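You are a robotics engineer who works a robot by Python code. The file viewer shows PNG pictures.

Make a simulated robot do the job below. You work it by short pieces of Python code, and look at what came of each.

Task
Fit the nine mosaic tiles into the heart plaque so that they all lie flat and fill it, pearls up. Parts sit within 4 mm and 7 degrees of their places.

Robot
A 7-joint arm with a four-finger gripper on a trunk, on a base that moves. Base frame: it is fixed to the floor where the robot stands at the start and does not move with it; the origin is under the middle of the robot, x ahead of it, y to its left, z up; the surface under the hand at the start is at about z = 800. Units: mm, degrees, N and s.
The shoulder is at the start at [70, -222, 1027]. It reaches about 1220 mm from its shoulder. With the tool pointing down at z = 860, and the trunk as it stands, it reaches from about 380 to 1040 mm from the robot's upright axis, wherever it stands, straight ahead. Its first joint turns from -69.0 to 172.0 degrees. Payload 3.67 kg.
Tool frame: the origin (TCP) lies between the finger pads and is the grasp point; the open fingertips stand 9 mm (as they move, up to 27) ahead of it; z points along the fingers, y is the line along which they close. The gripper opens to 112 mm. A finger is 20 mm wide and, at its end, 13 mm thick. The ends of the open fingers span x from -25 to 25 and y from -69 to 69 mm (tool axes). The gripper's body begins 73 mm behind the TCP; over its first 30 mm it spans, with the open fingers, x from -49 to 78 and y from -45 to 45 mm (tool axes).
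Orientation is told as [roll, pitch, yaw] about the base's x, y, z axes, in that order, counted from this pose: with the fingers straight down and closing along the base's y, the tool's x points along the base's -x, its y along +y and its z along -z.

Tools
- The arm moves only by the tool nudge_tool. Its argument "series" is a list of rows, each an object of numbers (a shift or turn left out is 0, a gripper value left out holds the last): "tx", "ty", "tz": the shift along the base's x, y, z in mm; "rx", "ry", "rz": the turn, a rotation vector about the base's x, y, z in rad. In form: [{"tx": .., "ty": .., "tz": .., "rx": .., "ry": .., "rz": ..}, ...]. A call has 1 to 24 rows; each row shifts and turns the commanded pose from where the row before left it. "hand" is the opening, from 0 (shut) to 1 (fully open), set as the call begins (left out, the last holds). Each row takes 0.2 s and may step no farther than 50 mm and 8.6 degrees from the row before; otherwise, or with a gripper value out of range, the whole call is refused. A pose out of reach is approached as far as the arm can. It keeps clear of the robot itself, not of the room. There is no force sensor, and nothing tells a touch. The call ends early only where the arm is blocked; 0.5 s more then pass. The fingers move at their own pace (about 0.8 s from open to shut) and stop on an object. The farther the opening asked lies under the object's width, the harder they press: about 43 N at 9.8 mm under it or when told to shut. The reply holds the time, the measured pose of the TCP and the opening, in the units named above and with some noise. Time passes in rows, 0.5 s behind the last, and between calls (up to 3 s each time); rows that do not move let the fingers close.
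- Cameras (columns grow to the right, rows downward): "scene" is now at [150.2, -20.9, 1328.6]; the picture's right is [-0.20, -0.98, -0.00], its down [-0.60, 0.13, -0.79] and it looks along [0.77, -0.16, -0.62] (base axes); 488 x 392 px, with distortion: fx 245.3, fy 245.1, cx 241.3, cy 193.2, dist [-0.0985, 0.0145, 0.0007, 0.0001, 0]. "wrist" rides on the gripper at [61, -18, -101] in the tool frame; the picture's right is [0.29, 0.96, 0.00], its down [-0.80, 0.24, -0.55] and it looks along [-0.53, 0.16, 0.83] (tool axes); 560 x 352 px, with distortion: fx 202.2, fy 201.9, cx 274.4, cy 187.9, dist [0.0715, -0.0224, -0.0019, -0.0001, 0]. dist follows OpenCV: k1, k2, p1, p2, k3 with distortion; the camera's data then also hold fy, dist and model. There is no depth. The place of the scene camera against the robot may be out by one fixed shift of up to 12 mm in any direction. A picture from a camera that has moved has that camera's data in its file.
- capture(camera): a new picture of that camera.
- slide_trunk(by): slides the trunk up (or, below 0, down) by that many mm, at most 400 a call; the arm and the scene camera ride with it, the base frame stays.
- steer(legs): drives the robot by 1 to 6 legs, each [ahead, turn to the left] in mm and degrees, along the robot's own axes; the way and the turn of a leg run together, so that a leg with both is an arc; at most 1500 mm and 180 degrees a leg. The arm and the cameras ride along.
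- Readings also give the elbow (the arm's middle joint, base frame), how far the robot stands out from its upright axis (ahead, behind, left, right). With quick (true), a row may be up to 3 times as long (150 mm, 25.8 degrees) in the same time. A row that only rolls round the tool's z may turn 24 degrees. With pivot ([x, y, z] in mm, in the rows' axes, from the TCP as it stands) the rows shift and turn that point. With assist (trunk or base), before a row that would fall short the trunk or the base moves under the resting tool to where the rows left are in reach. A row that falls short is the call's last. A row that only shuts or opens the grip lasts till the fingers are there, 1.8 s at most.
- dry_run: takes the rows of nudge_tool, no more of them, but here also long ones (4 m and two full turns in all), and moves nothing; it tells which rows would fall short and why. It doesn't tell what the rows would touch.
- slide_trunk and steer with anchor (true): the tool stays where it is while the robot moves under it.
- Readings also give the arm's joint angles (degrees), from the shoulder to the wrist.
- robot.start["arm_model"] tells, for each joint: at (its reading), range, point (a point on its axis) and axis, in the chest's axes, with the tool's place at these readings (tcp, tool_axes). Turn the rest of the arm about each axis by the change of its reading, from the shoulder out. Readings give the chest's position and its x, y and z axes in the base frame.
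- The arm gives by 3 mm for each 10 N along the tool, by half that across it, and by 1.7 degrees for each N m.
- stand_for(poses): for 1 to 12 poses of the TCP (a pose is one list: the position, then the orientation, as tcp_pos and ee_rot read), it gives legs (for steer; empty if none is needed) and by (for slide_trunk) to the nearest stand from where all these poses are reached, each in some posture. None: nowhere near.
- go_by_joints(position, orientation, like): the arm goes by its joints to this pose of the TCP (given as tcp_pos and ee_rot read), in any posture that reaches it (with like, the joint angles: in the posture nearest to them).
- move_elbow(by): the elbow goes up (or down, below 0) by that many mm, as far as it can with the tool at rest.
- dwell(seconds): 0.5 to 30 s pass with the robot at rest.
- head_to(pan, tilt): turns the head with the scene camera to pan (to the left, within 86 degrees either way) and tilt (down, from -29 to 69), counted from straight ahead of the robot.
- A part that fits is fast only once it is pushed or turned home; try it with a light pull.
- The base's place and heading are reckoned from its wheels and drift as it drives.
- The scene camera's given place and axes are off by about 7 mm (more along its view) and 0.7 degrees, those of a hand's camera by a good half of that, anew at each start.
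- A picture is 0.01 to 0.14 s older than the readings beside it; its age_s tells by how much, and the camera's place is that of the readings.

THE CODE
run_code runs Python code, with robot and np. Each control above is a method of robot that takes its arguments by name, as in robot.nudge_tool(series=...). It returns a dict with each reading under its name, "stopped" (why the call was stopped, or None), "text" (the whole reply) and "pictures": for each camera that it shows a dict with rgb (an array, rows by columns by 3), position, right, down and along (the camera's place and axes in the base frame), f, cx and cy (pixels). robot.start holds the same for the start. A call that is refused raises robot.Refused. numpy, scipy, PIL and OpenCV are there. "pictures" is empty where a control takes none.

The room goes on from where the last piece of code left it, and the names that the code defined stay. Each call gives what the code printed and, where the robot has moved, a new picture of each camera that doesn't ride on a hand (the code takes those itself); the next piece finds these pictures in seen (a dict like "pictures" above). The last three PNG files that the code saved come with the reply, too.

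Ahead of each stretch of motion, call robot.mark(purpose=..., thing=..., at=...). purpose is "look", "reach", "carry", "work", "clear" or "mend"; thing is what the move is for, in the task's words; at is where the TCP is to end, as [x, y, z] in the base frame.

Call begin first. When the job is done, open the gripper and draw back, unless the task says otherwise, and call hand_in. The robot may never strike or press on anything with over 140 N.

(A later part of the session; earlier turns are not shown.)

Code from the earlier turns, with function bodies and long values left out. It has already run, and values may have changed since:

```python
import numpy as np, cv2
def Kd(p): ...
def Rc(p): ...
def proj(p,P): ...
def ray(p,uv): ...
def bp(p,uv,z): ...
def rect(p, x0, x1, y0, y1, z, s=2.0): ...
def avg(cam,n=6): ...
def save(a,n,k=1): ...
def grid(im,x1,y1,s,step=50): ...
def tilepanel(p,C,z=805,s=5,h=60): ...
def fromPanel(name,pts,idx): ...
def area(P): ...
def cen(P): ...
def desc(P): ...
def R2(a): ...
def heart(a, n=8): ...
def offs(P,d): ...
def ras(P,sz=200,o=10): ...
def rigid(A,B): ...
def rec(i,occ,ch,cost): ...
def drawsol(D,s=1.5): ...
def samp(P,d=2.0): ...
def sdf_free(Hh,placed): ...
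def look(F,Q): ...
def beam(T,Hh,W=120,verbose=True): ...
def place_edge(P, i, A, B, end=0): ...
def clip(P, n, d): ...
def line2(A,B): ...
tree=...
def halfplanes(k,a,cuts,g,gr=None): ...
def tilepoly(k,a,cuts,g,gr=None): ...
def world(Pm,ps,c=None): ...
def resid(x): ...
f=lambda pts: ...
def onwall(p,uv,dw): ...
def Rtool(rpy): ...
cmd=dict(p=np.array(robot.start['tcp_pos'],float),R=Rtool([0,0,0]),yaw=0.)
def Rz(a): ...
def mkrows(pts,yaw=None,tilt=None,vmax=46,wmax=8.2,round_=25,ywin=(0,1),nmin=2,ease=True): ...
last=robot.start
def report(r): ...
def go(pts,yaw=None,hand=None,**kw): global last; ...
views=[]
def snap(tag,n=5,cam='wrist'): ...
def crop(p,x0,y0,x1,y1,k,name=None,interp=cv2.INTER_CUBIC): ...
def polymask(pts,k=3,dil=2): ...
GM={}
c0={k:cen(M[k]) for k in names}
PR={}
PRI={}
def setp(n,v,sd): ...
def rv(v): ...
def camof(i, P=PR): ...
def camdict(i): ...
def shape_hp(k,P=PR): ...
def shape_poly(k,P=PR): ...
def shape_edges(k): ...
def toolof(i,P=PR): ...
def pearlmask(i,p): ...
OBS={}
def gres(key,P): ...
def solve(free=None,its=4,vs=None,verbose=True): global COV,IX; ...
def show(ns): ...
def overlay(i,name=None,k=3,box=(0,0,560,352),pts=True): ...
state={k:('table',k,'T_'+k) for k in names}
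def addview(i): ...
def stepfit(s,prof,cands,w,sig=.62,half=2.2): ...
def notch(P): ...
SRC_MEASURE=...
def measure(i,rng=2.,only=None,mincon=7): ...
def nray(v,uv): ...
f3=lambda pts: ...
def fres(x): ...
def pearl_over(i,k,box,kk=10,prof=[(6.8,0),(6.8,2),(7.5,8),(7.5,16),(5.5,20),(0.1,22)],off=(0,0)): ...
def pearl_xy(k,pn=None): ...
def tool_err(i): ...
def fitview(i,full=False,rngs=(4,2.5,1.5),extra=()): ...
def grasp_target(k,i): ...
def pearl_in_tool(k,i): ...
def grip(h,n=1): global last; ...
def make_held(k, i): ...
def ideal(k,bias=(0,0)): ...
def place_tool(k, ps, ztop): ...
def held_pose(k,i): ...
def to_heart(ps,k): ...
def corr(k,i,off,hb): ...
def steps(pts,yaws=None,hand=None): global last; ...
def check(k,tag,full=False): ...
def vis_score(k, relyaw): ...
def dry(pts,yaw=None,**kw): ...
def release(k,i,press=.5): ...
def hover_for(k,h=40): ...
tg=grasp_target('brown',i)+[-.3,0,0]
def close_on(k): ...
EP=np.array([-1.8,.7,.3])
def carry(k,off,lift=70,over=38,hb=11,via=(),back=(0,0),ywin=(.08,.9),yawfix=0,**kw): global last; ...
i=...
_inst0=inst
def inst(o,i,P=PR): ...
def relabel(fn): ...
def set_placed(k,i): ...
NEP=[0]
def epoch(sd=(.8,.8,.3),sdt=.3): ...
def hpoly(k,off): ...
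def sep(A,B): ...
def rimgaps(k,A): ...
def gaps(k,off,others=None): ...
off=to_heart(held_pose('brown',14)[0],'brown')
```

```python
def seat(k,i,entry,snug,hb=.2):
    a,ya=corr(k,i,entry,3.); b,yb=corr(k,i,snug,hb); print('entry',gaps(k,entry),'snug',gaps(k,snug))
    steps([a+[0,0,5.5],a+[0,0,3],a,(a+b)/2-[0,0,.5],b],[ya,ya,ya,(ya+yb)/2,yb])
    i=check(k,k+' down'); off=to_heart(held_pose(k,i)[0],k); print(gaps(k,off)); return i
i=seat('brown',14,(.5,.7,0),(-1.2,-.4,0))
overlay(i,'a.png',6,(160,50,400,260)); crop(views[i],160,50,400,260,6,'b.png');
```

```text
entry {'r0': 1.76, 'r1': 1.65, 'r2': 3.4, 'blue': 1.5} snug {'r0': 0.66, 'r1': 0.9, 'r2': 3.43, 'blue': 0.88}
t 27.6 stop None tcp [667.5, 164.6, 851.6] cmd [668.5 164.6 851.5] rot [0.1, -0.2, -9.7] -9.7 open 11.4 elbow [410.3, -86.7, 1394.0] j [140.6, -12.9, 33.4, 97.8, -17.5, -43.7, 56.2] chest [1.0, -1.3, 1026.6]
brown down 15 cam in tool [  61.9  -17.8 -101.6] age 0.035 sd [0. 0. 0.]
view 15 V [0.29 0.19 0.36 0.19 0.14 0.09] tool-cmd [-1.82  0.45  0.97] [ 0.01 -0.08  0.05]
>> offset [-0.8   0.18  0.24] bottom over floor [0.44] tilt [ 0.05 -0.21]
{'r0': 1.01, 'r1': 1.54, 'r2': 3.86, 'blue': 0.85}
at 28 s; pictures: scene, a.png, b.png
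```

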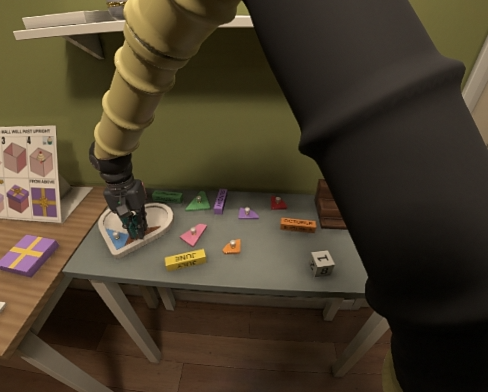

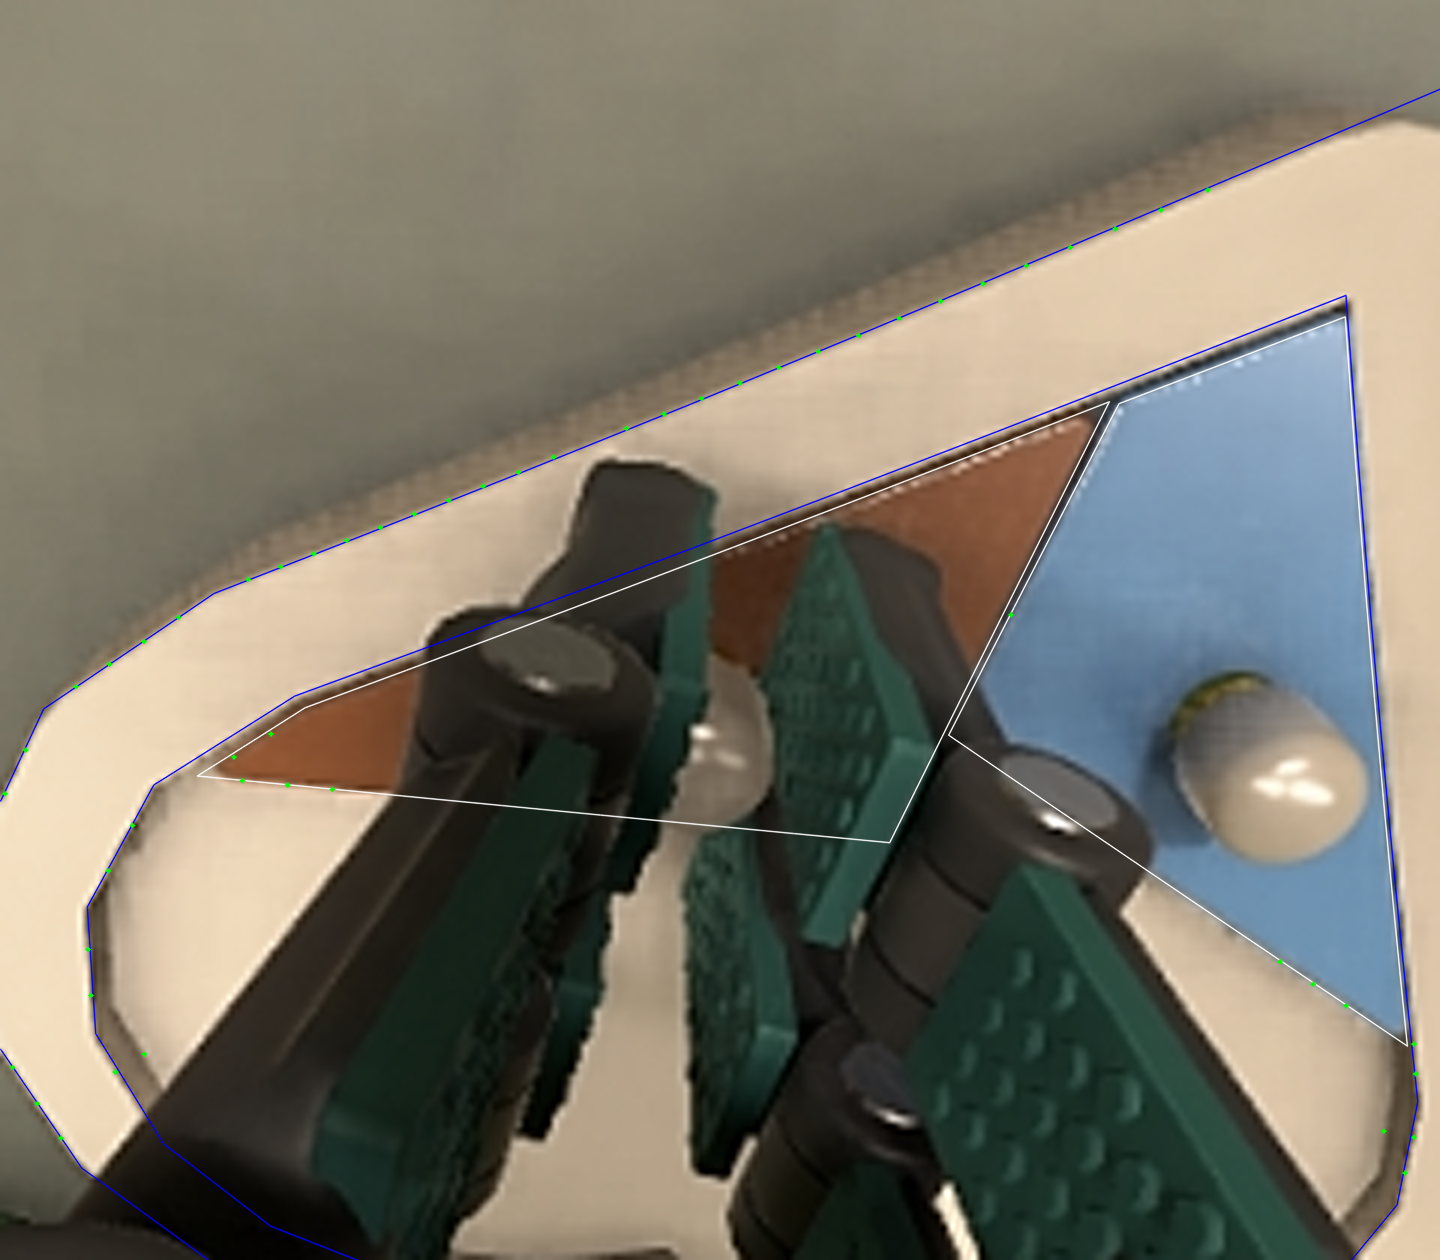

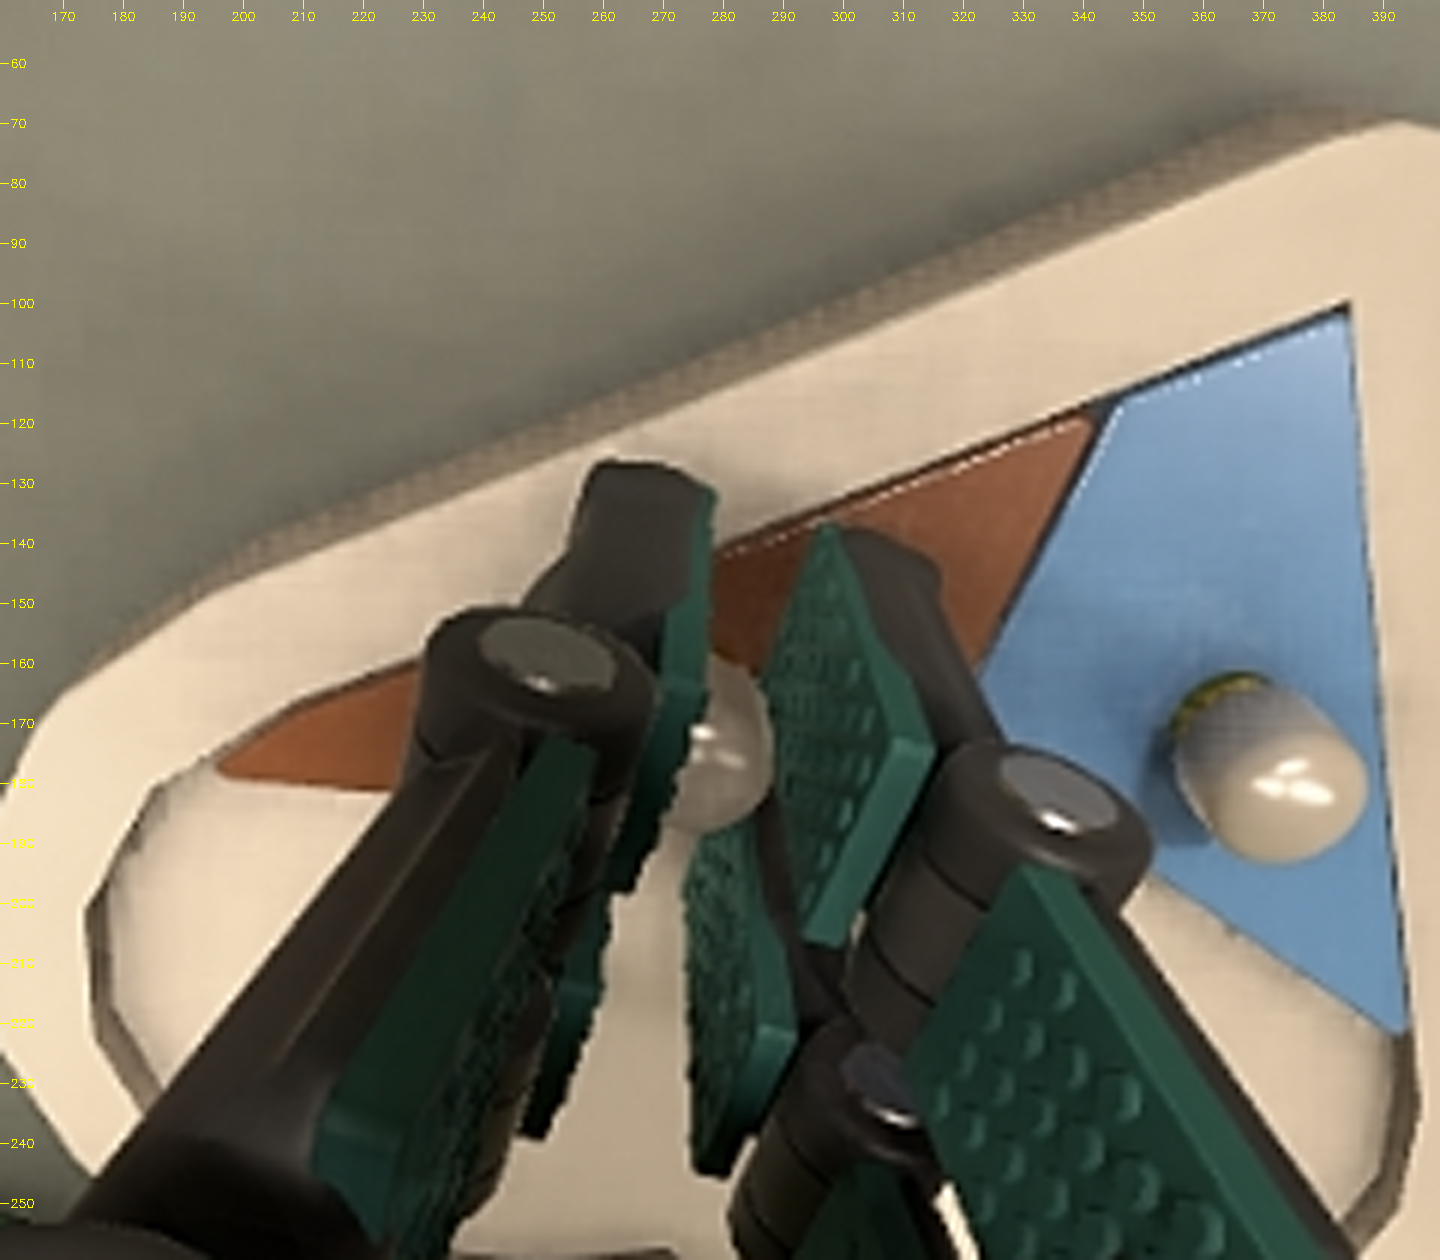

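```python
def home(k,i,d):
    # last small push in the heart frame and down onto the floor
    ps,z,tl=held_pose(k,i); hb=z-PR['th'][0]-PR['zf'][0]
    robot.mark(purpose='work',thing=k+' mosaic tile',at=[float(v) for v in cmd['p']])
    steps([cmd['p']+np.r_[R2(PR['hp'][2])@np.array(d[:2]),-hb]],[cmd['yaw']+(d[2] if len(d)>2 else 0)])
    i=check(k,k+' home'); print(gaps(k,to_heart(held_pose(k,i)[0],k))); return i
def next_tile(kprev,i,k,yaw,via=(),lift=62,pre=(12,30,32),h=40,extra=(),tilt=None,tgoff=(0,0,0),ywin=(.07,.95)):
    tg=hover_for(k,h)+tgoff; p0=cmd['p'].copy()
    path=[p0+[0,0,lift]]+list(via)+[tg+pre,tg]; kw=dict(yaw=yaw,ywin=ywin,round_=40,tilt=tilt)
    if not dry(path,**kw): return None
    release(kprev,i); epoch()
    robot.mark(purpose='reach',thing=k+' mosaic tile',at=[float(v) for v in tg-[0,0,h]])
    go(path,**kw)
    snap('over '+k); j=len(views)-1; addview(j); fitview(j,True,rngs=(6,4,2.5,1.5),extra=[state[q][2] for q in [k]+list(extra)]); print(pearl_in_tool(k,j)); overlay(j,'a.png'); return j
i=home('brown',i,(-.3,-.6,-.2))
j=next_tile('brown',i,'yellow',98,via=[(555,-380,920)],pre=(-3,25,34),extra=['teal'],tgoff=(1.2,-.8,0))
```

```text
t 28.1 stop None tcp [666.3, 165.0, 851.4] cmd [667.8 164.6 851. ] rot [0.2, -0.2, -9.7] -9.9 open 11.4 elbow [410.3, -86.7, 1394.0] j [140.7, -12.8, 33.4, 98.0, -17.4, -43.6, 56.2] chest [1.0, -1.4, 1026.6]
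brown home 16 cam in tool [  61.3  -17.2 -102.4] age 0.037 sd [0. 0. 0.]
view 16 V [-0.06 -0.67 -0.21  0.13  0.15 -0.04] tool-cmd [-2.03  0.43  1.33] [ 0.11 -0.06  0.2 ]
>> offset [-1.24 -0.61  0.19] bottom over floor [0.35] tilt [ 0.15 -0.19]
{'r0': 0.28, 'r1': 0.82, 'r2': 3.41, 'blue': 1.0}
t 28.7 stop None tcp [666.0, 164.8, 850.6] cmd [667.8 164.6 851. ] rot [0.1, 0.0, -10.1] -9.9 open 29.5 elbow [410.3, -86.7, 1394.0] j [140.7, -12.9, 33.4, 98.1, -17.2, -43.5, 56.5] chest [1.1, -1.4, 1026.5]
19 rows t 33.4 stop None tcp [561.1, -547.9, 878.9] cmd [ 563.1 -550.2  876.8] rot [0.1, -0.2, 97.9] 98.0 open 29.5 elbow [121.3, -740.0, 1075.8] j [162.7, 84.7, 22.5, 115.9, -83.3, -92.4, -70.0] chest [0.2, -1.8, 1029.7]
over yellow 17 cam in tool [  60.5  -17.4 -101.3] age 0.028 sd [0. 0. 0.]
n 1905 med|r| 0.25 out 0.001
n 1905 med|r| 0.25 out 0.001
view 17 V [-0.38 -0.55  0.23 -0.02  0.1   0.26] tool-cmd [-2.98  1.82  2.45] [0.06 0.02 0.06]
[-0.64 -0.92 70.5 ]
at 33 s; pictures: scene, a.png
```

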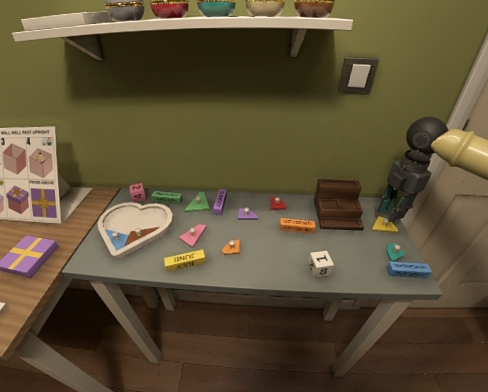

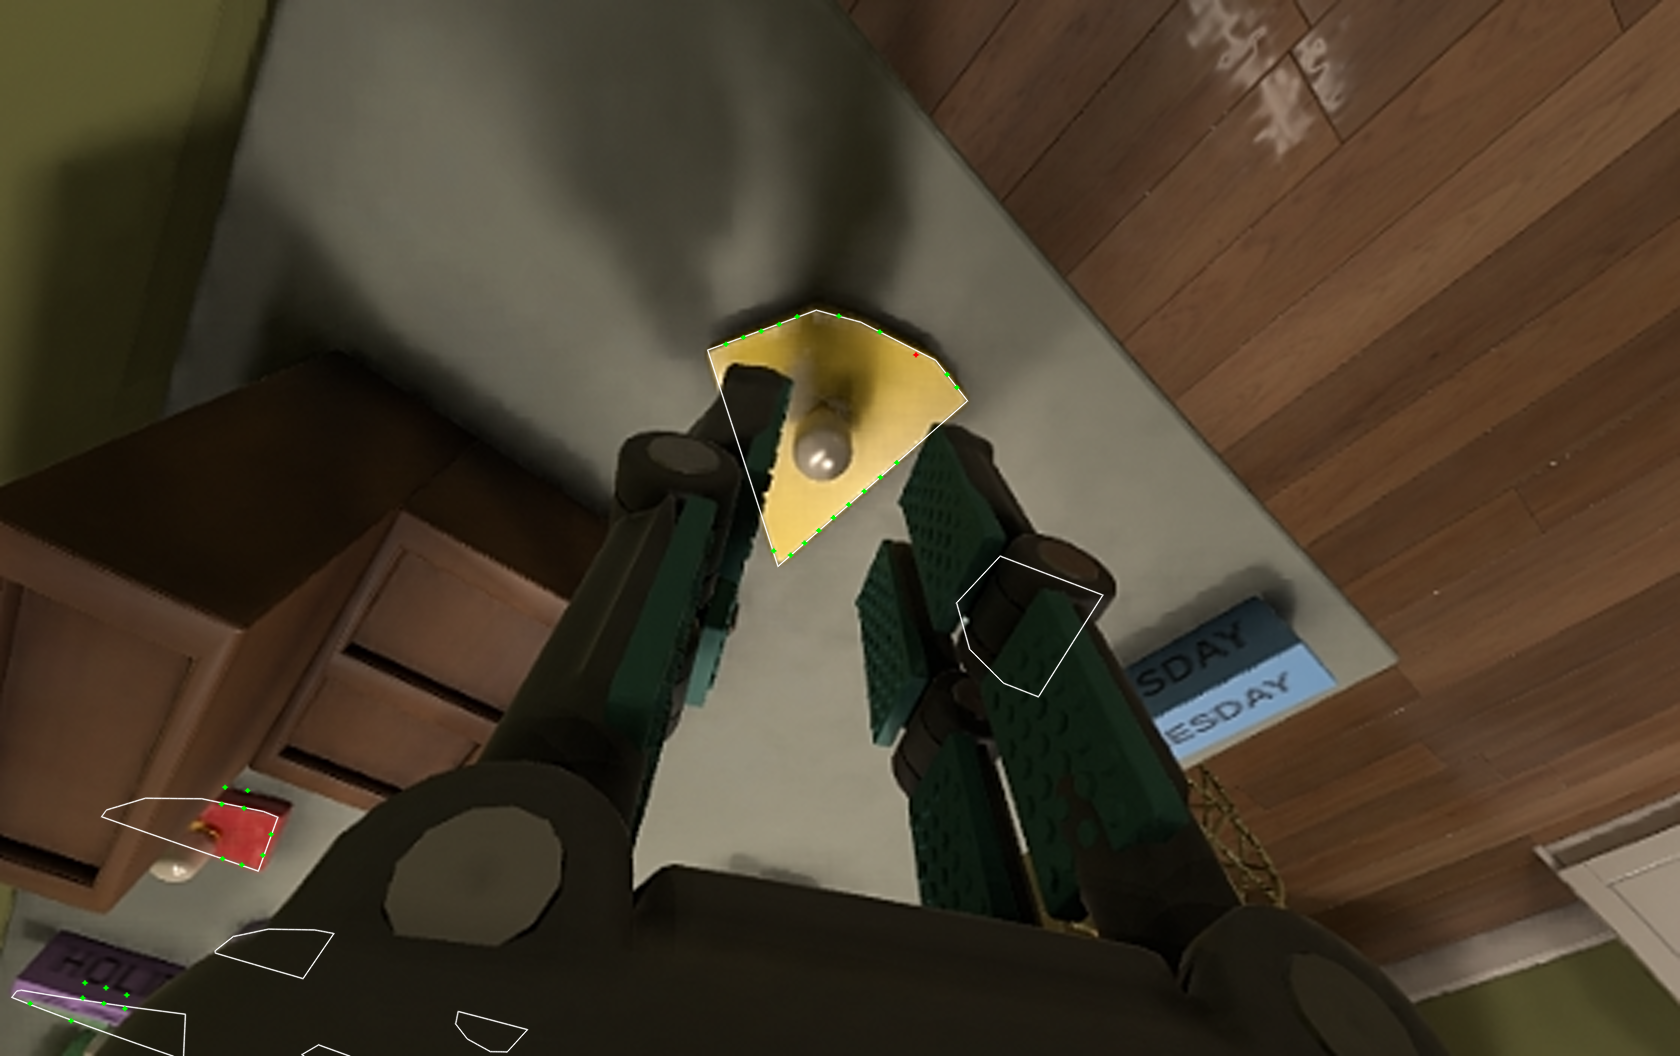

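```python
def refit(j,far=250):
    views[j]['far']=far; measure(j,1.5); solve(its=2)
def descend(k,j,nud=(0,0,-.7),far=280):
    tg=grasp_target(k,j)+nud; d=tg-cmd['p']; print('move',d.round(1))
    ax=toolof(j)[0][:,2]
    steps([tg-ax*26,tg-ax*9,tg])
    snap('at '+k); i=len(views)-1; addview(i); views[i]['far']=far; fitview(i,True); print(pearl_in_tool(k,i)); overlay(i,'a.png',6,(170,70,400,260)); return i
refit(j); print(pearl_in_tool('yellow',j))
i=descend('yellow',j,(0,0,0))
```

```text
n 1889 med|r| 0.24 out 0.001
[-0.75 -0.8  70.98]
move [  0.7   0.9 -42.7]
t 34.3 stop None tcp [562.4, -548.4, 834.9] cmd [ 563.8 -549.3  834.2] rot [0.1, -0.2, 97.9] 98.0 open 29.5 elbow [123.9, -741.7, 1053.2] j [150.8, 86.8, 30.8, 116.2, -86.8, -90.1, -69.9] chest [0.2, -0.4, 1028.8]
at yellow 18 cam in tool [  60.3  -17.7 -102. ] age 0.032 sd [0. 0. 0.]
n 1901 med|r| 0.24 out 0.001
n 1901 med|r| 0.24 out 0.001
view 18 V [-0.55 -0.08  0.45  0.02  0.05  0.04] tool-cmd [-2.12  1.33  2.08] [ 0.07  0.04 -0.21]
[-0.69  0.16 27.51]
at 34 s; pictures: scene, a.png
```

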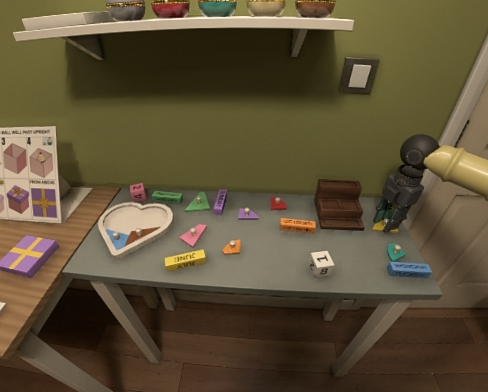

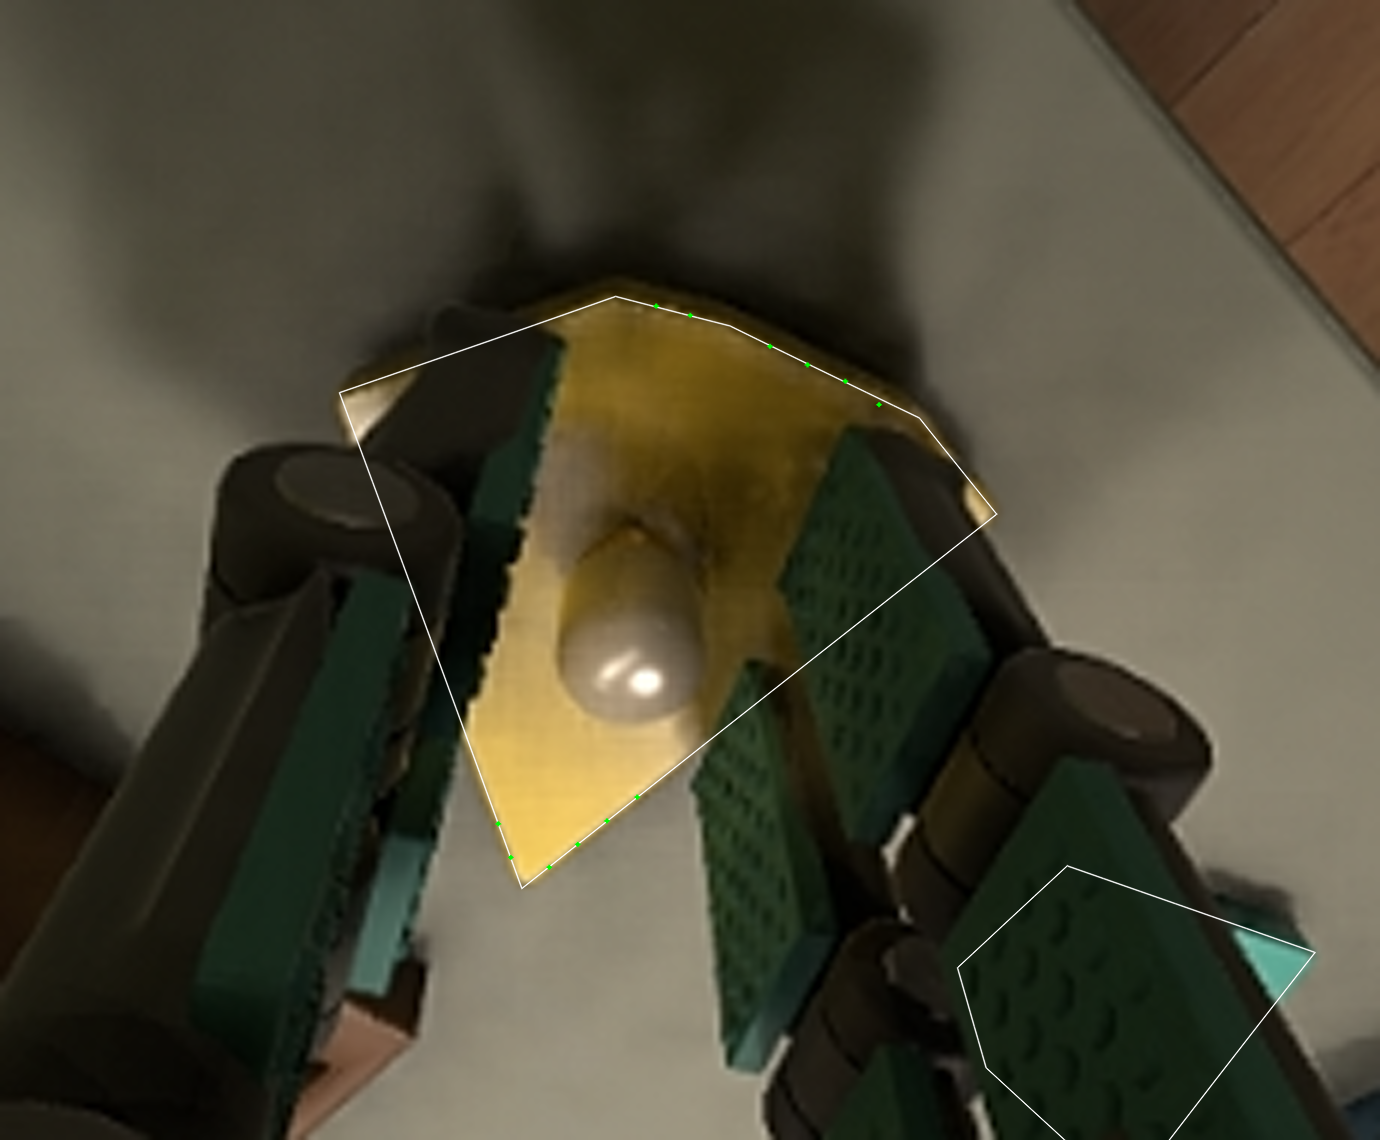

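```python
def after_carry(k,i):
    overlay(i,'a.png'); overlay(i,'b.png',6,(160,50,400,260))
    print({q:PR[o[2]].round(2) for q,o in state.items() if o[0]=='placed'}); show(['a','g','hp','zr','wi','H_'+k]); print(gaps(k,to_heart(held_pose(k,i)[0],k)))
i=close_on('yellow'); views[i]['far']=280; measure(i,1.5)
EP=np.array([-2.3,.5,.7])
if 9<last['opening']<14:
    i=carry('yellow',(1.5,.4),lift=75,via=[(535,-430,922)])
    after_carry('yellow',i)
```

```text
t 35.3 stop None tcp [561.5, -547.7, 835.8] cmd [ 563.8 -549.3  834.2] rot [0.1, -0.1, 97.9] 98.0 open 11.5 elbow [123.9, -741.7, 1053.2] j [150.8, 86.7, 30.6, 116.2, -86.8, -90.0, -70.0] chest [0.3, -0.1, 1028.7]
yellow closed 19 cam in tool [  60.9  -18.9 -100.5] age 0.036 sd [0. 0. 0.]
moved by [ 0.22 -0.4  -0.61] held [  0.95   0.6  -26.74  -0.09  -0.05   2.42] pearl [0.65 0.66] n 13
to [737.1 248.6 859.2] -63.7
28 rows t 41.6 stop None tcp [736.3, 249.4, 859.7] cmd [737.1 248.6 859.2] rot [0.1, -0.1, -63.5] -63.6 open 11.5 elbow [493.8, -100.5, 1305.2] j [126.3, -10.6, 45.6, 79.3, -35.9, -58.4, 121.8] chest [-0.5, -0.5, 1027.1]
yellow over place 20 cam in tool [  63.1  -18.3 -101.3] age 0.047 sd [0. 0. 0.]
n 2066 med|r| 0.24 out 0.0
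n 2068 med|r| 0.24 out 0.0
view 20 V [ 0.04 -0.68 -0.81 -0.01  0.06  0.  ] tool-cmd [-2.21  1.92 -0.09] [ 0.02 -0.05 -0.05]
>> offset [ 0.63  0.66 -0.  ] bottom over floor [10.37] tilt [-0.04 -0.  ]
{'blue': array([-0.76,  0.46, -0.22]), 'brown': array([-0.86, -1.06,  0.05])}
a [117.35] +- [0.23]
g [0.44] +- [0.05]
hp [619.34 221.9  -61.15] +- [0.47 0.43 0.11]
zr [821.31] +- [0.62]
wi [0.61] +- [0.15]
H_yellow [  1.02   0.15 -26.73  -0.07  -0.03   2.46] +- [0.24 0.29 0.25 0.39 0.4  0.51]
{'r14': 3.77, 'r15': 1.21, 'r16': 1.54, 'r17': 1.68, 'blue': 1.9}
at 42 s; pictures: scene, a.png, b.png
```

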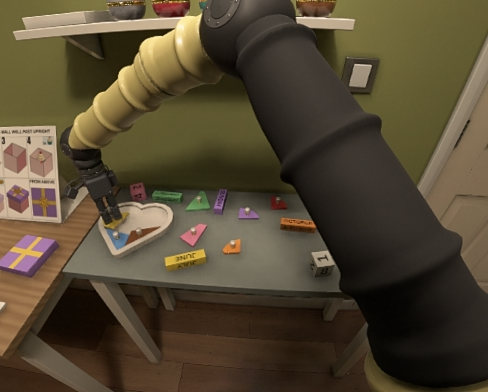

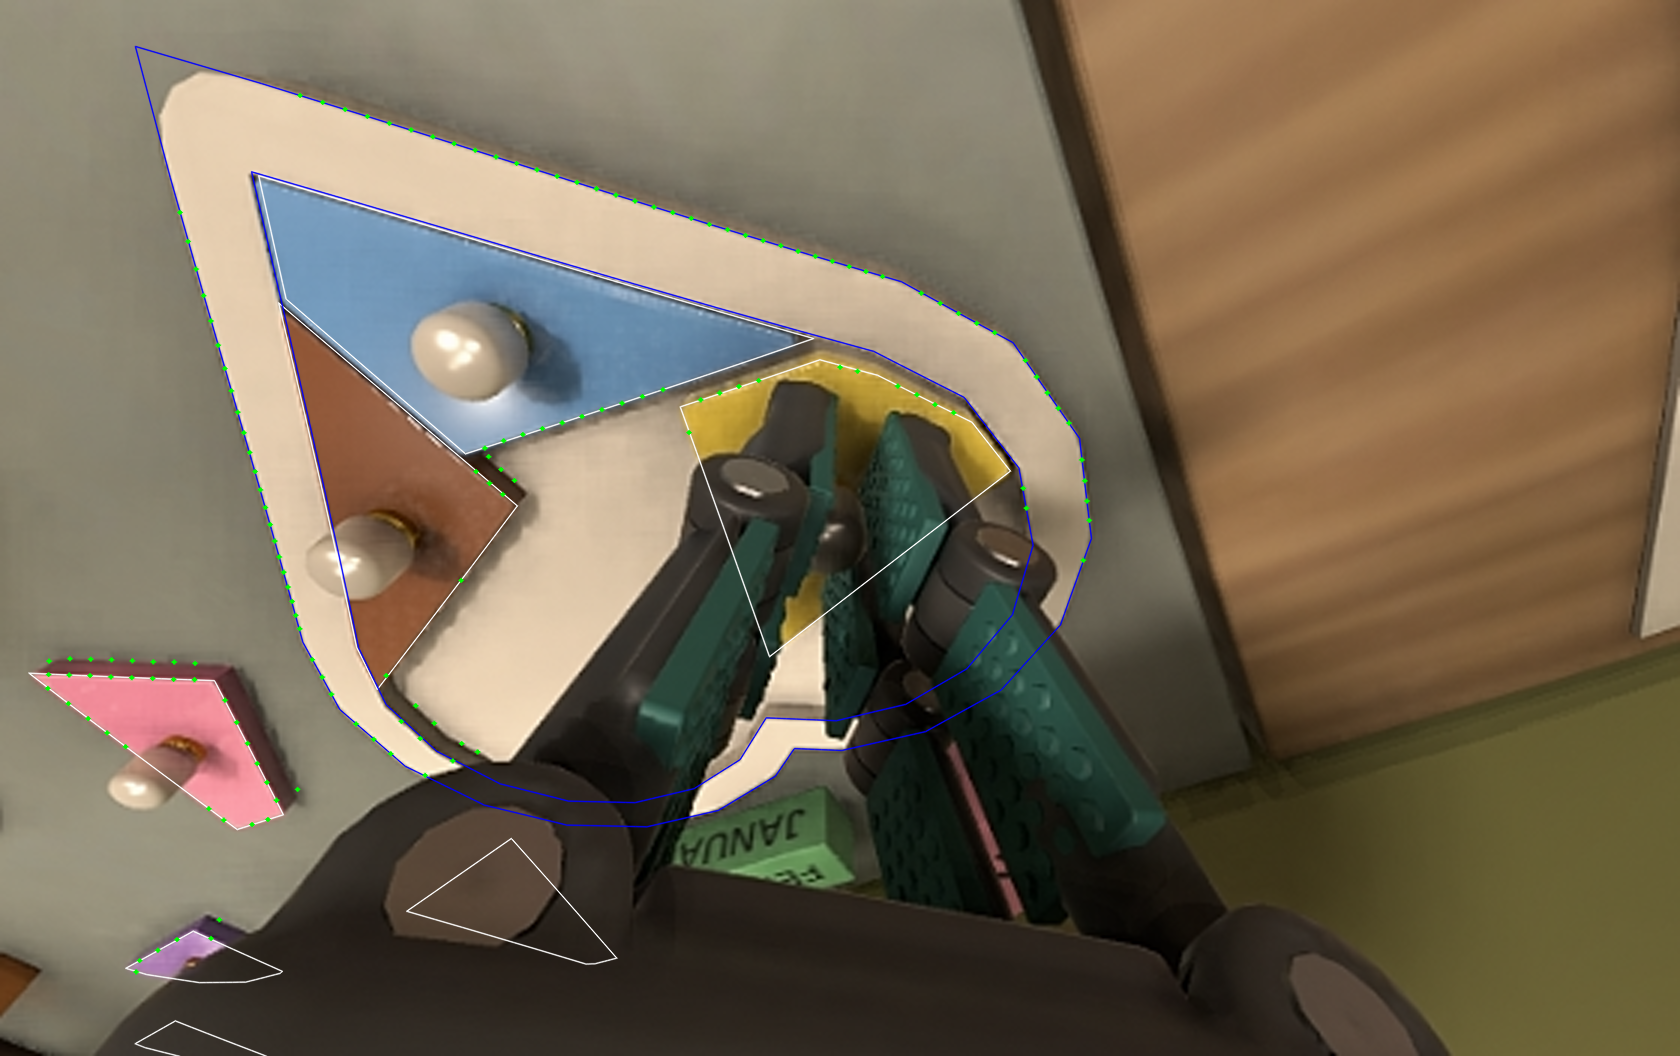

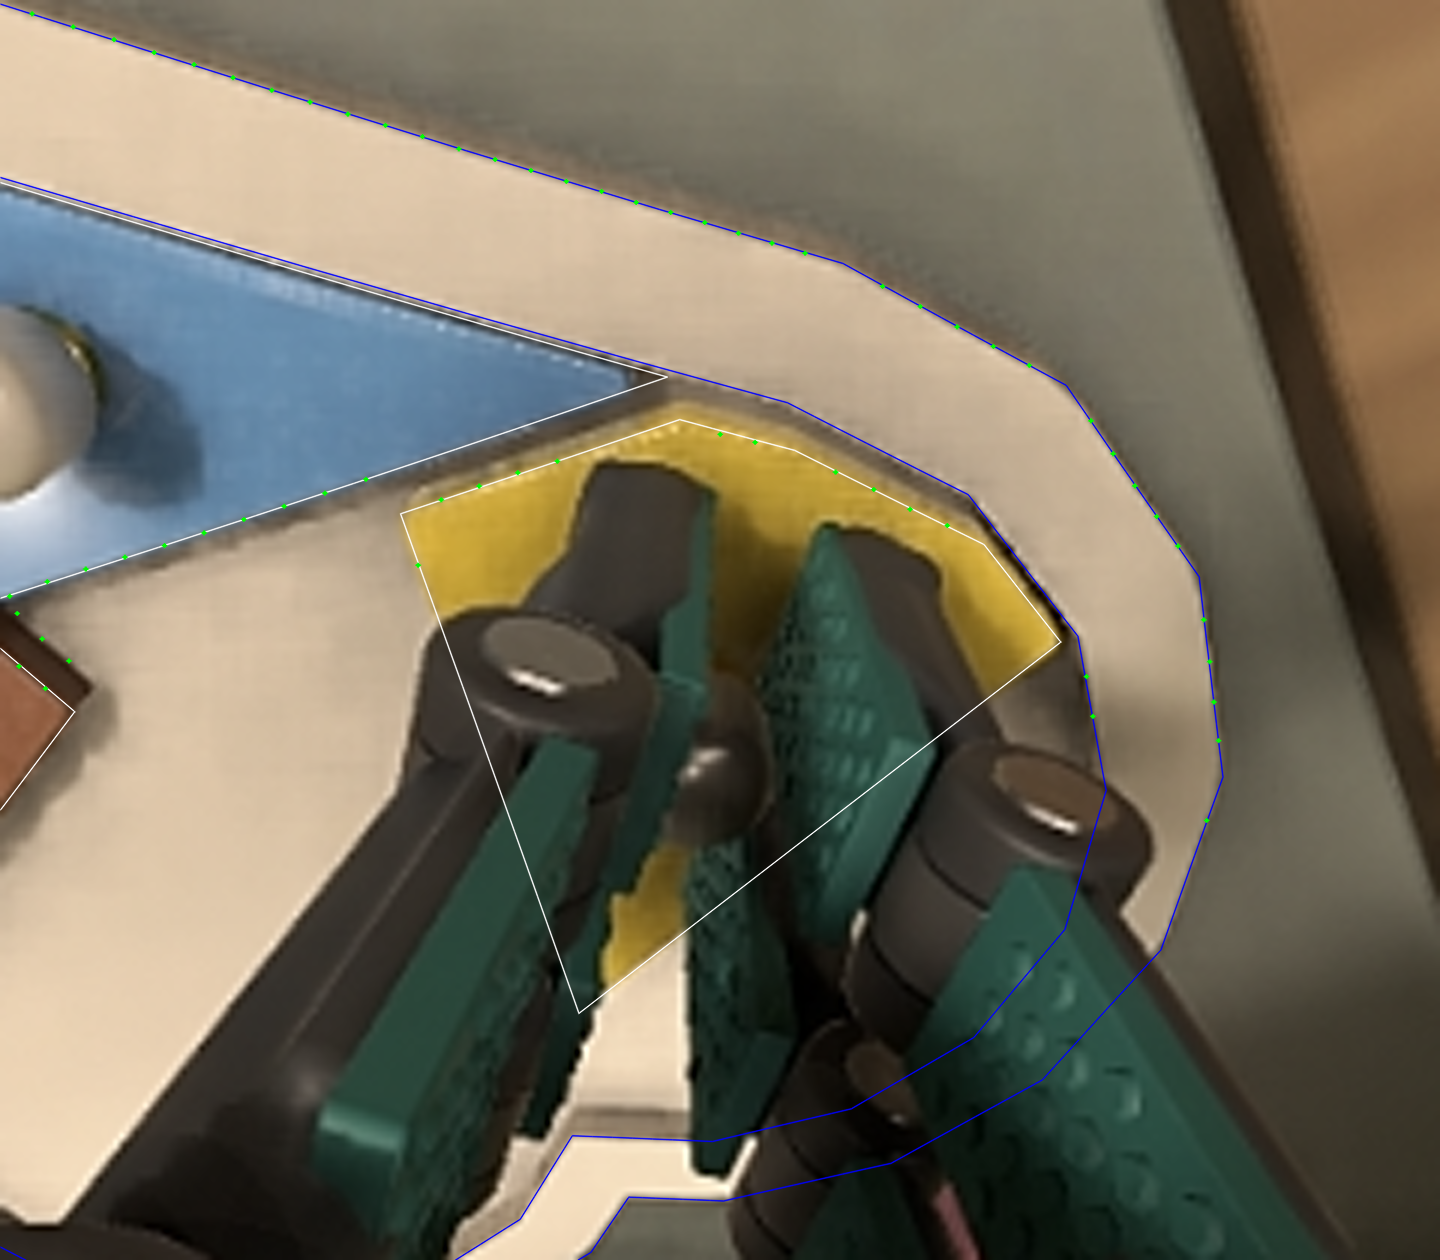

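```python
win=polymask([(804,590),(788,604),(780,650),(760,716),(738,738),(705,830),(866,830),(844,780),(840,744),(824,738),(820,660),(819,582)],dil=0)
GM[12]=GM[12]&(1-cv2.erode(win,np.ones((3,3),np.uint8)))
for v in views:
    if v['open']<20: v['gm']=GM[12]
measure(i,1.5); solve(its=1)
i=seat('yellow',i,(1.0,.3,0),(-.7,0,0))
overlay(i,'a.png',6,(160,50,400,260)); crop(views[i],160,50,400,260,6,'b.png');
```

```text
n 2074 med|r| 0.24 out 0.0
entry {'r15': 1.66, 'r16': 1.92, 'r17': 2.0, 'blue': 2.0} snug {'r14': 3.54, 'r15': 0.42, 'r16': 0.31, 'r17': 0.3, 'blue': 0.41}
t 42.8 stop None tcp [735.3, 250.5, 849.4] cmd [735.9 249.5 849. ] rot [0.1, -0.1, -63.5] -63.4 open 11.5 elbow [493.9, -93.8, 1301.0] j [125.9, -11.1, 45.1, 79.4, -36.0, -57.6, 122.0] chest [0.0, 0.3, 1026.9]
yellow down 21 cam in tool [  62.1  -18.  -100.3] age 0.053 sd [0. 0. 0.]
view 21 V [-0.3  -0.06  0.49 -0.05  0.06 -0.06] tool-cmd [-1.5   1.8   0.17] [-0.03 -0.08 -0.21]
>> offset [-0.27  0.6  -0.16] bottom over floor [0.42] tilt [-0.08 -0.03]
{'r14': 3.3, 'r15': 0.46, 'r16': 0.61, 'r17': 0.7, 'blue': 1.12}
at 43 s; pictures: scene, a.png, b.png
```

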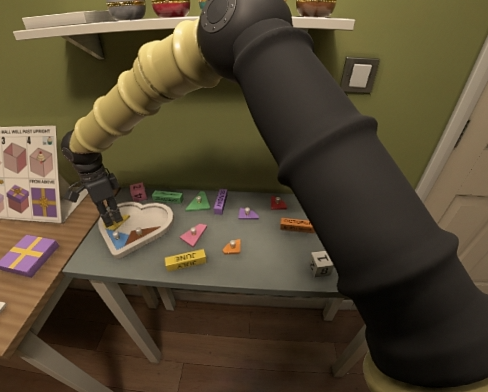

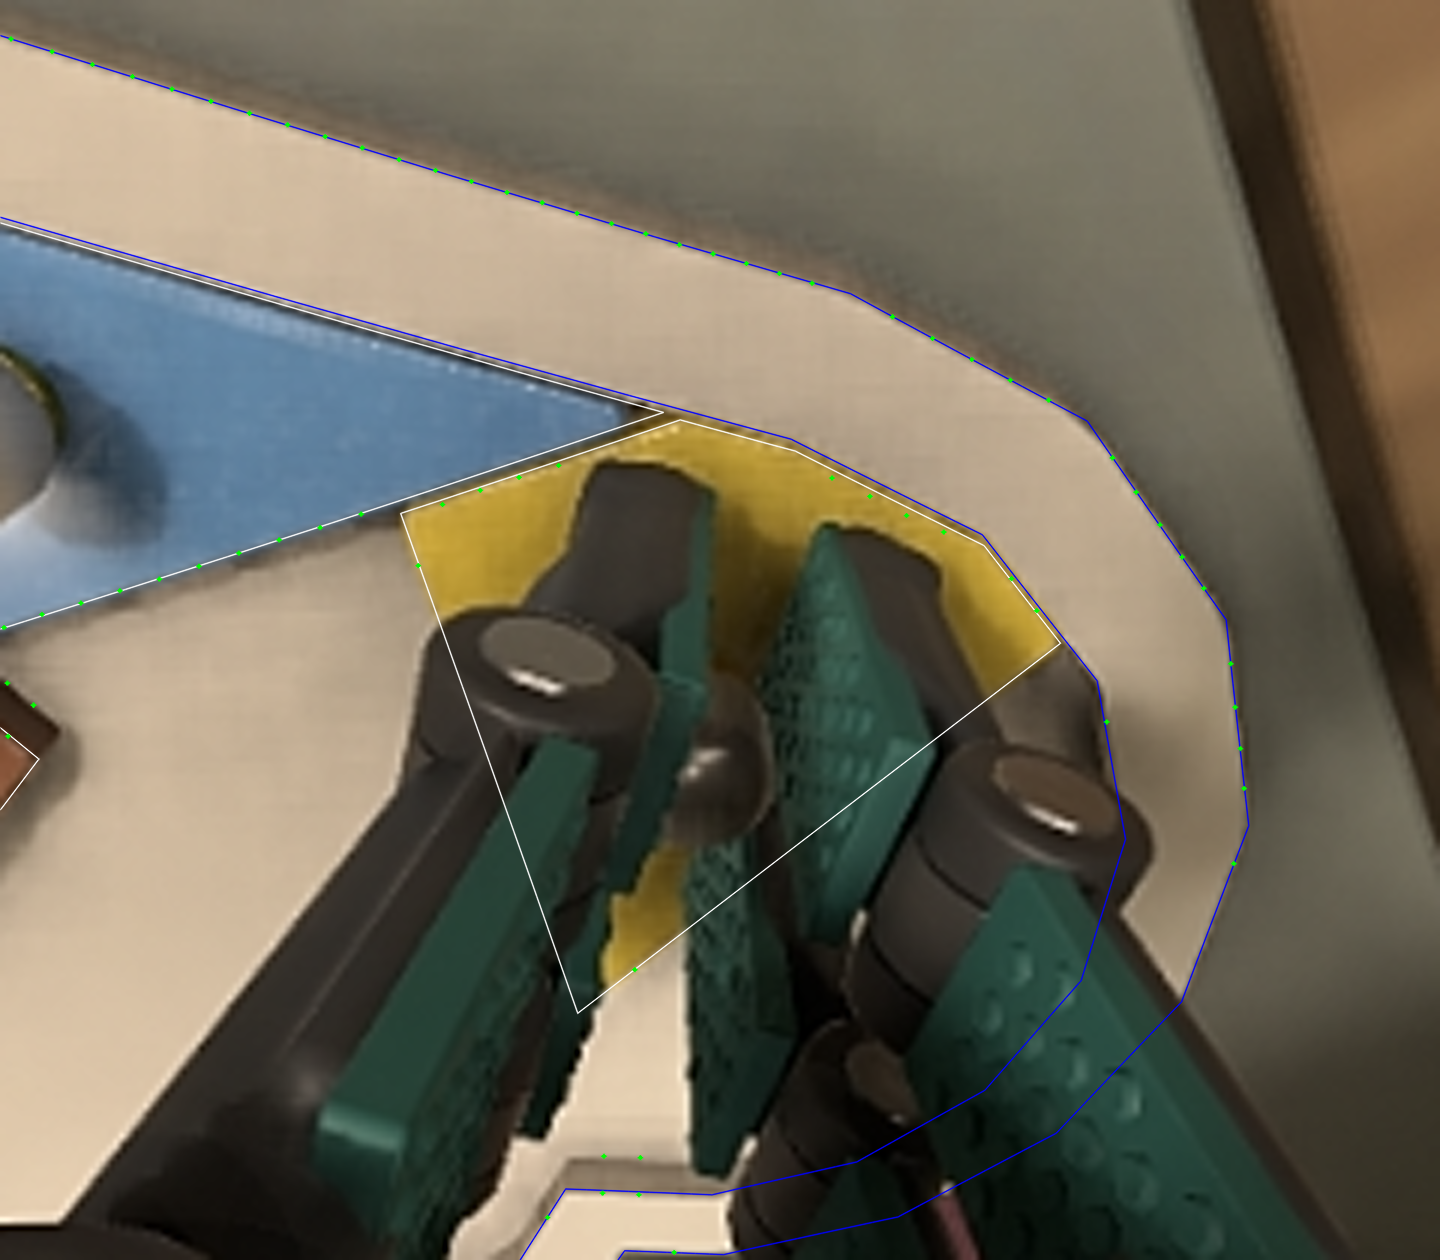

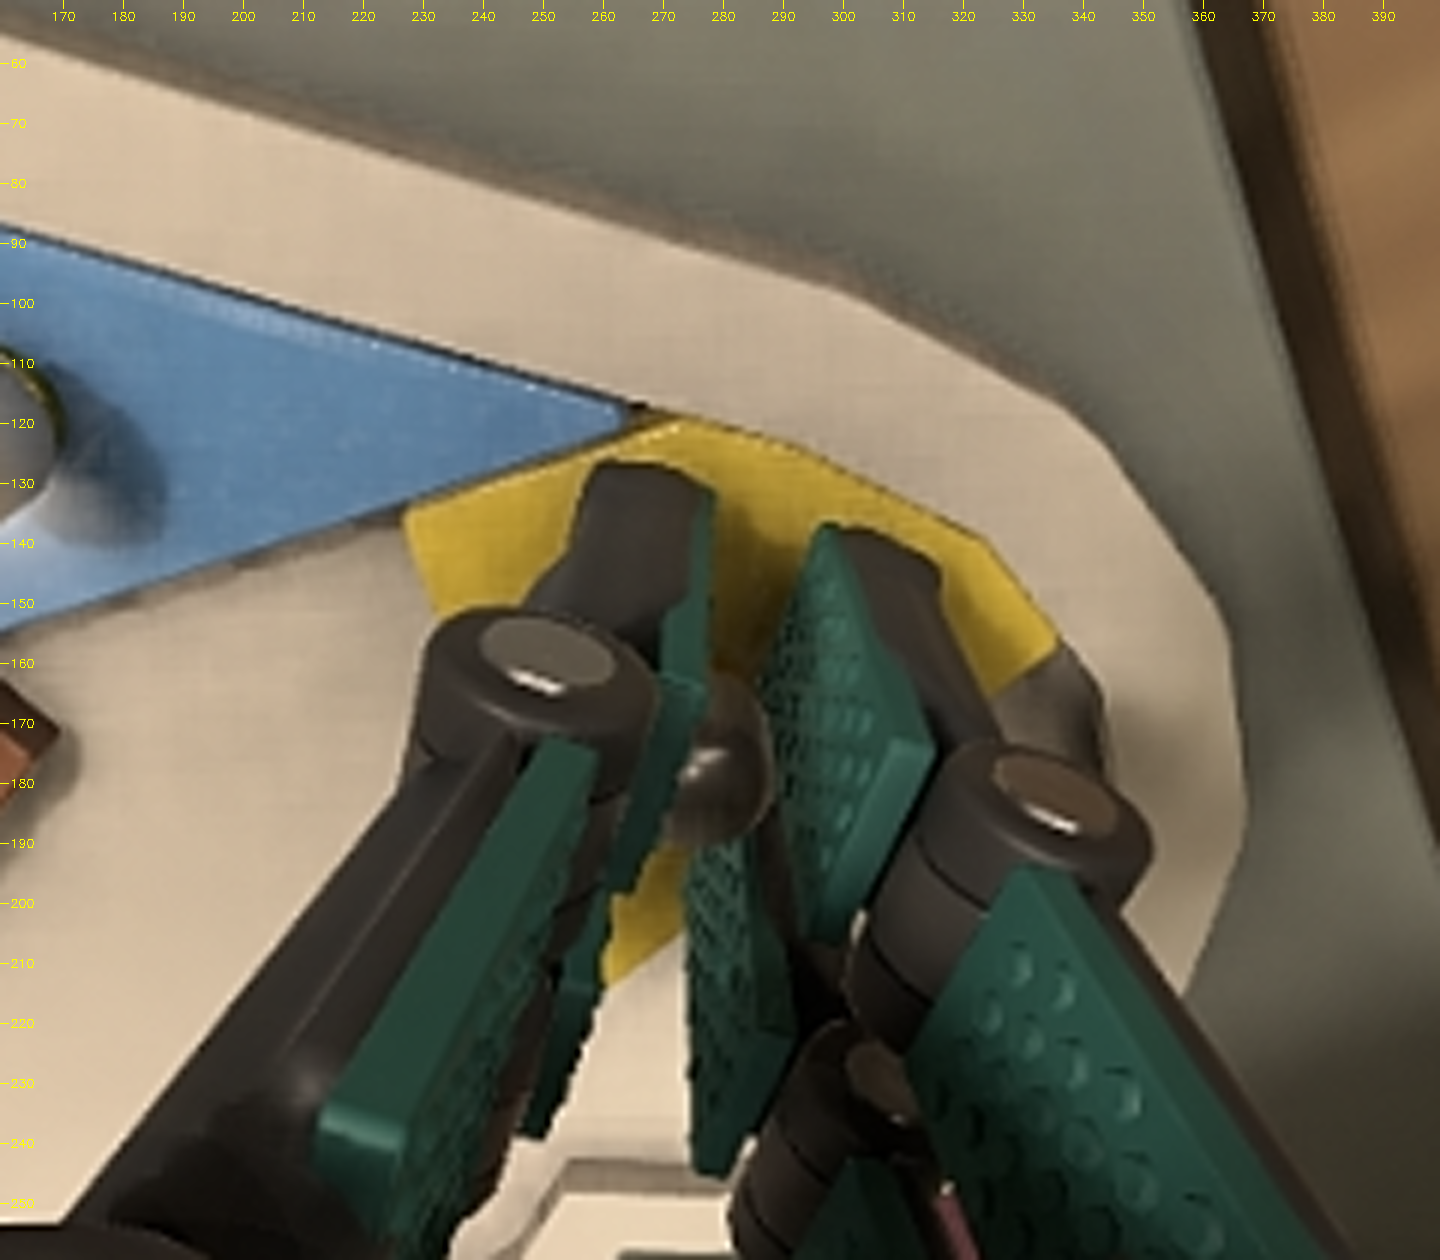

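```python
SRC2=SRC_MEASURE.replace("if o[0]=='placed' and e<9: near=True","if (o[0]=='placed' or low) and e<(9 if tree[o[1]][0][1]<0 else 10): near=True")\
 .replace("if o[0]=='placed' or o[1]=='in':","low=o[0]=='held' and t[2]<PR['zr'][0]+PR['th'][0]+1\n                if o[0]=='placed' or o[1]=='in' or low:")
exec(SRC2)
for q in (9,10,15,16,21): measure(q,1.5)
i=home('yellow',i,(-.3,-.55,.1))
j=next_tile('yellow',i,'pink',-45,lift=52,pre=(6,20,24),tgoff=(.8,-.5,0))
```

```text
t 43.0 stop None tcp [735.3, 250.5, 849.5] cmd [735.2 249.5 848.6] rot [0.1, -0.1, -63.5] -63.3 open 11.5 elbow [493.9, -93.8, 1301.0] j [125.9, -11.1, 45.1, 79.4, -36.0, -57.6, 121.9] chest [0.0, 0.2, 1026.9]
yellow home 22 cam in tool [  62.1  -18.1 -100.3] age 0.037 sd [0. 0. 0.]
view 22 V [-0.49 -0.1   0.44 -0.06  0.03 -0.06] tool-cmd [-1.09  1.79  0.66] [-0.03 -0.12 -0.28]
>> offset [-0.35  0.42 -0.13] bottom over floor [0.49] tilt [-0.08 -0.07]
{'r14': 3.4, 'r15': 0.49, 'r16': 0.56, 'r17': 0.63, 'blue': 0.95}
t 43.6 stop None tcp [734.2, 249.9, 850.0] cmd [735.2 249.5 848.6] rot [0.1, -0.1, -63.5] -63.3 open 29.3 elbow [493.0, -94.7, 1302.4] j [125.9, -11.1, 45.1, 79.5, -35.9, -57.6, 122.0] chest [-0.1, 0.2, 1027.0]
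9 rows t 45.9 stop None tcp [649.6, 17.4, 877.2] cmd [651.9  15.4 876.9] rot [0.1, 0.3, -45.1] -45.0 open 29.3 elbow [440.9, -312.5, 1381.2] j [136.8, 12.8, 41.5, 110.5, -47.5, -50.8, 106.4] chest [-0.2, -0.2, 1026.6]
over pink 23 cam in tool [  61.3  -19.  -100.4] age 0.033 sd [0. 0. 0.]
n 2556 med|r| 0.23 out 0.0
n 2554 med|r| 0.22 out 0.0
view 23 V [-0.1   0.   -0.03 -0.02  0.06  0.05] tool-cmd [-3.25  1.38 -0.21] [ 0.2   0.12 -0.06]
[-1.27  0.96 68.23]
at 46 s; pictures: scene, a.png
```

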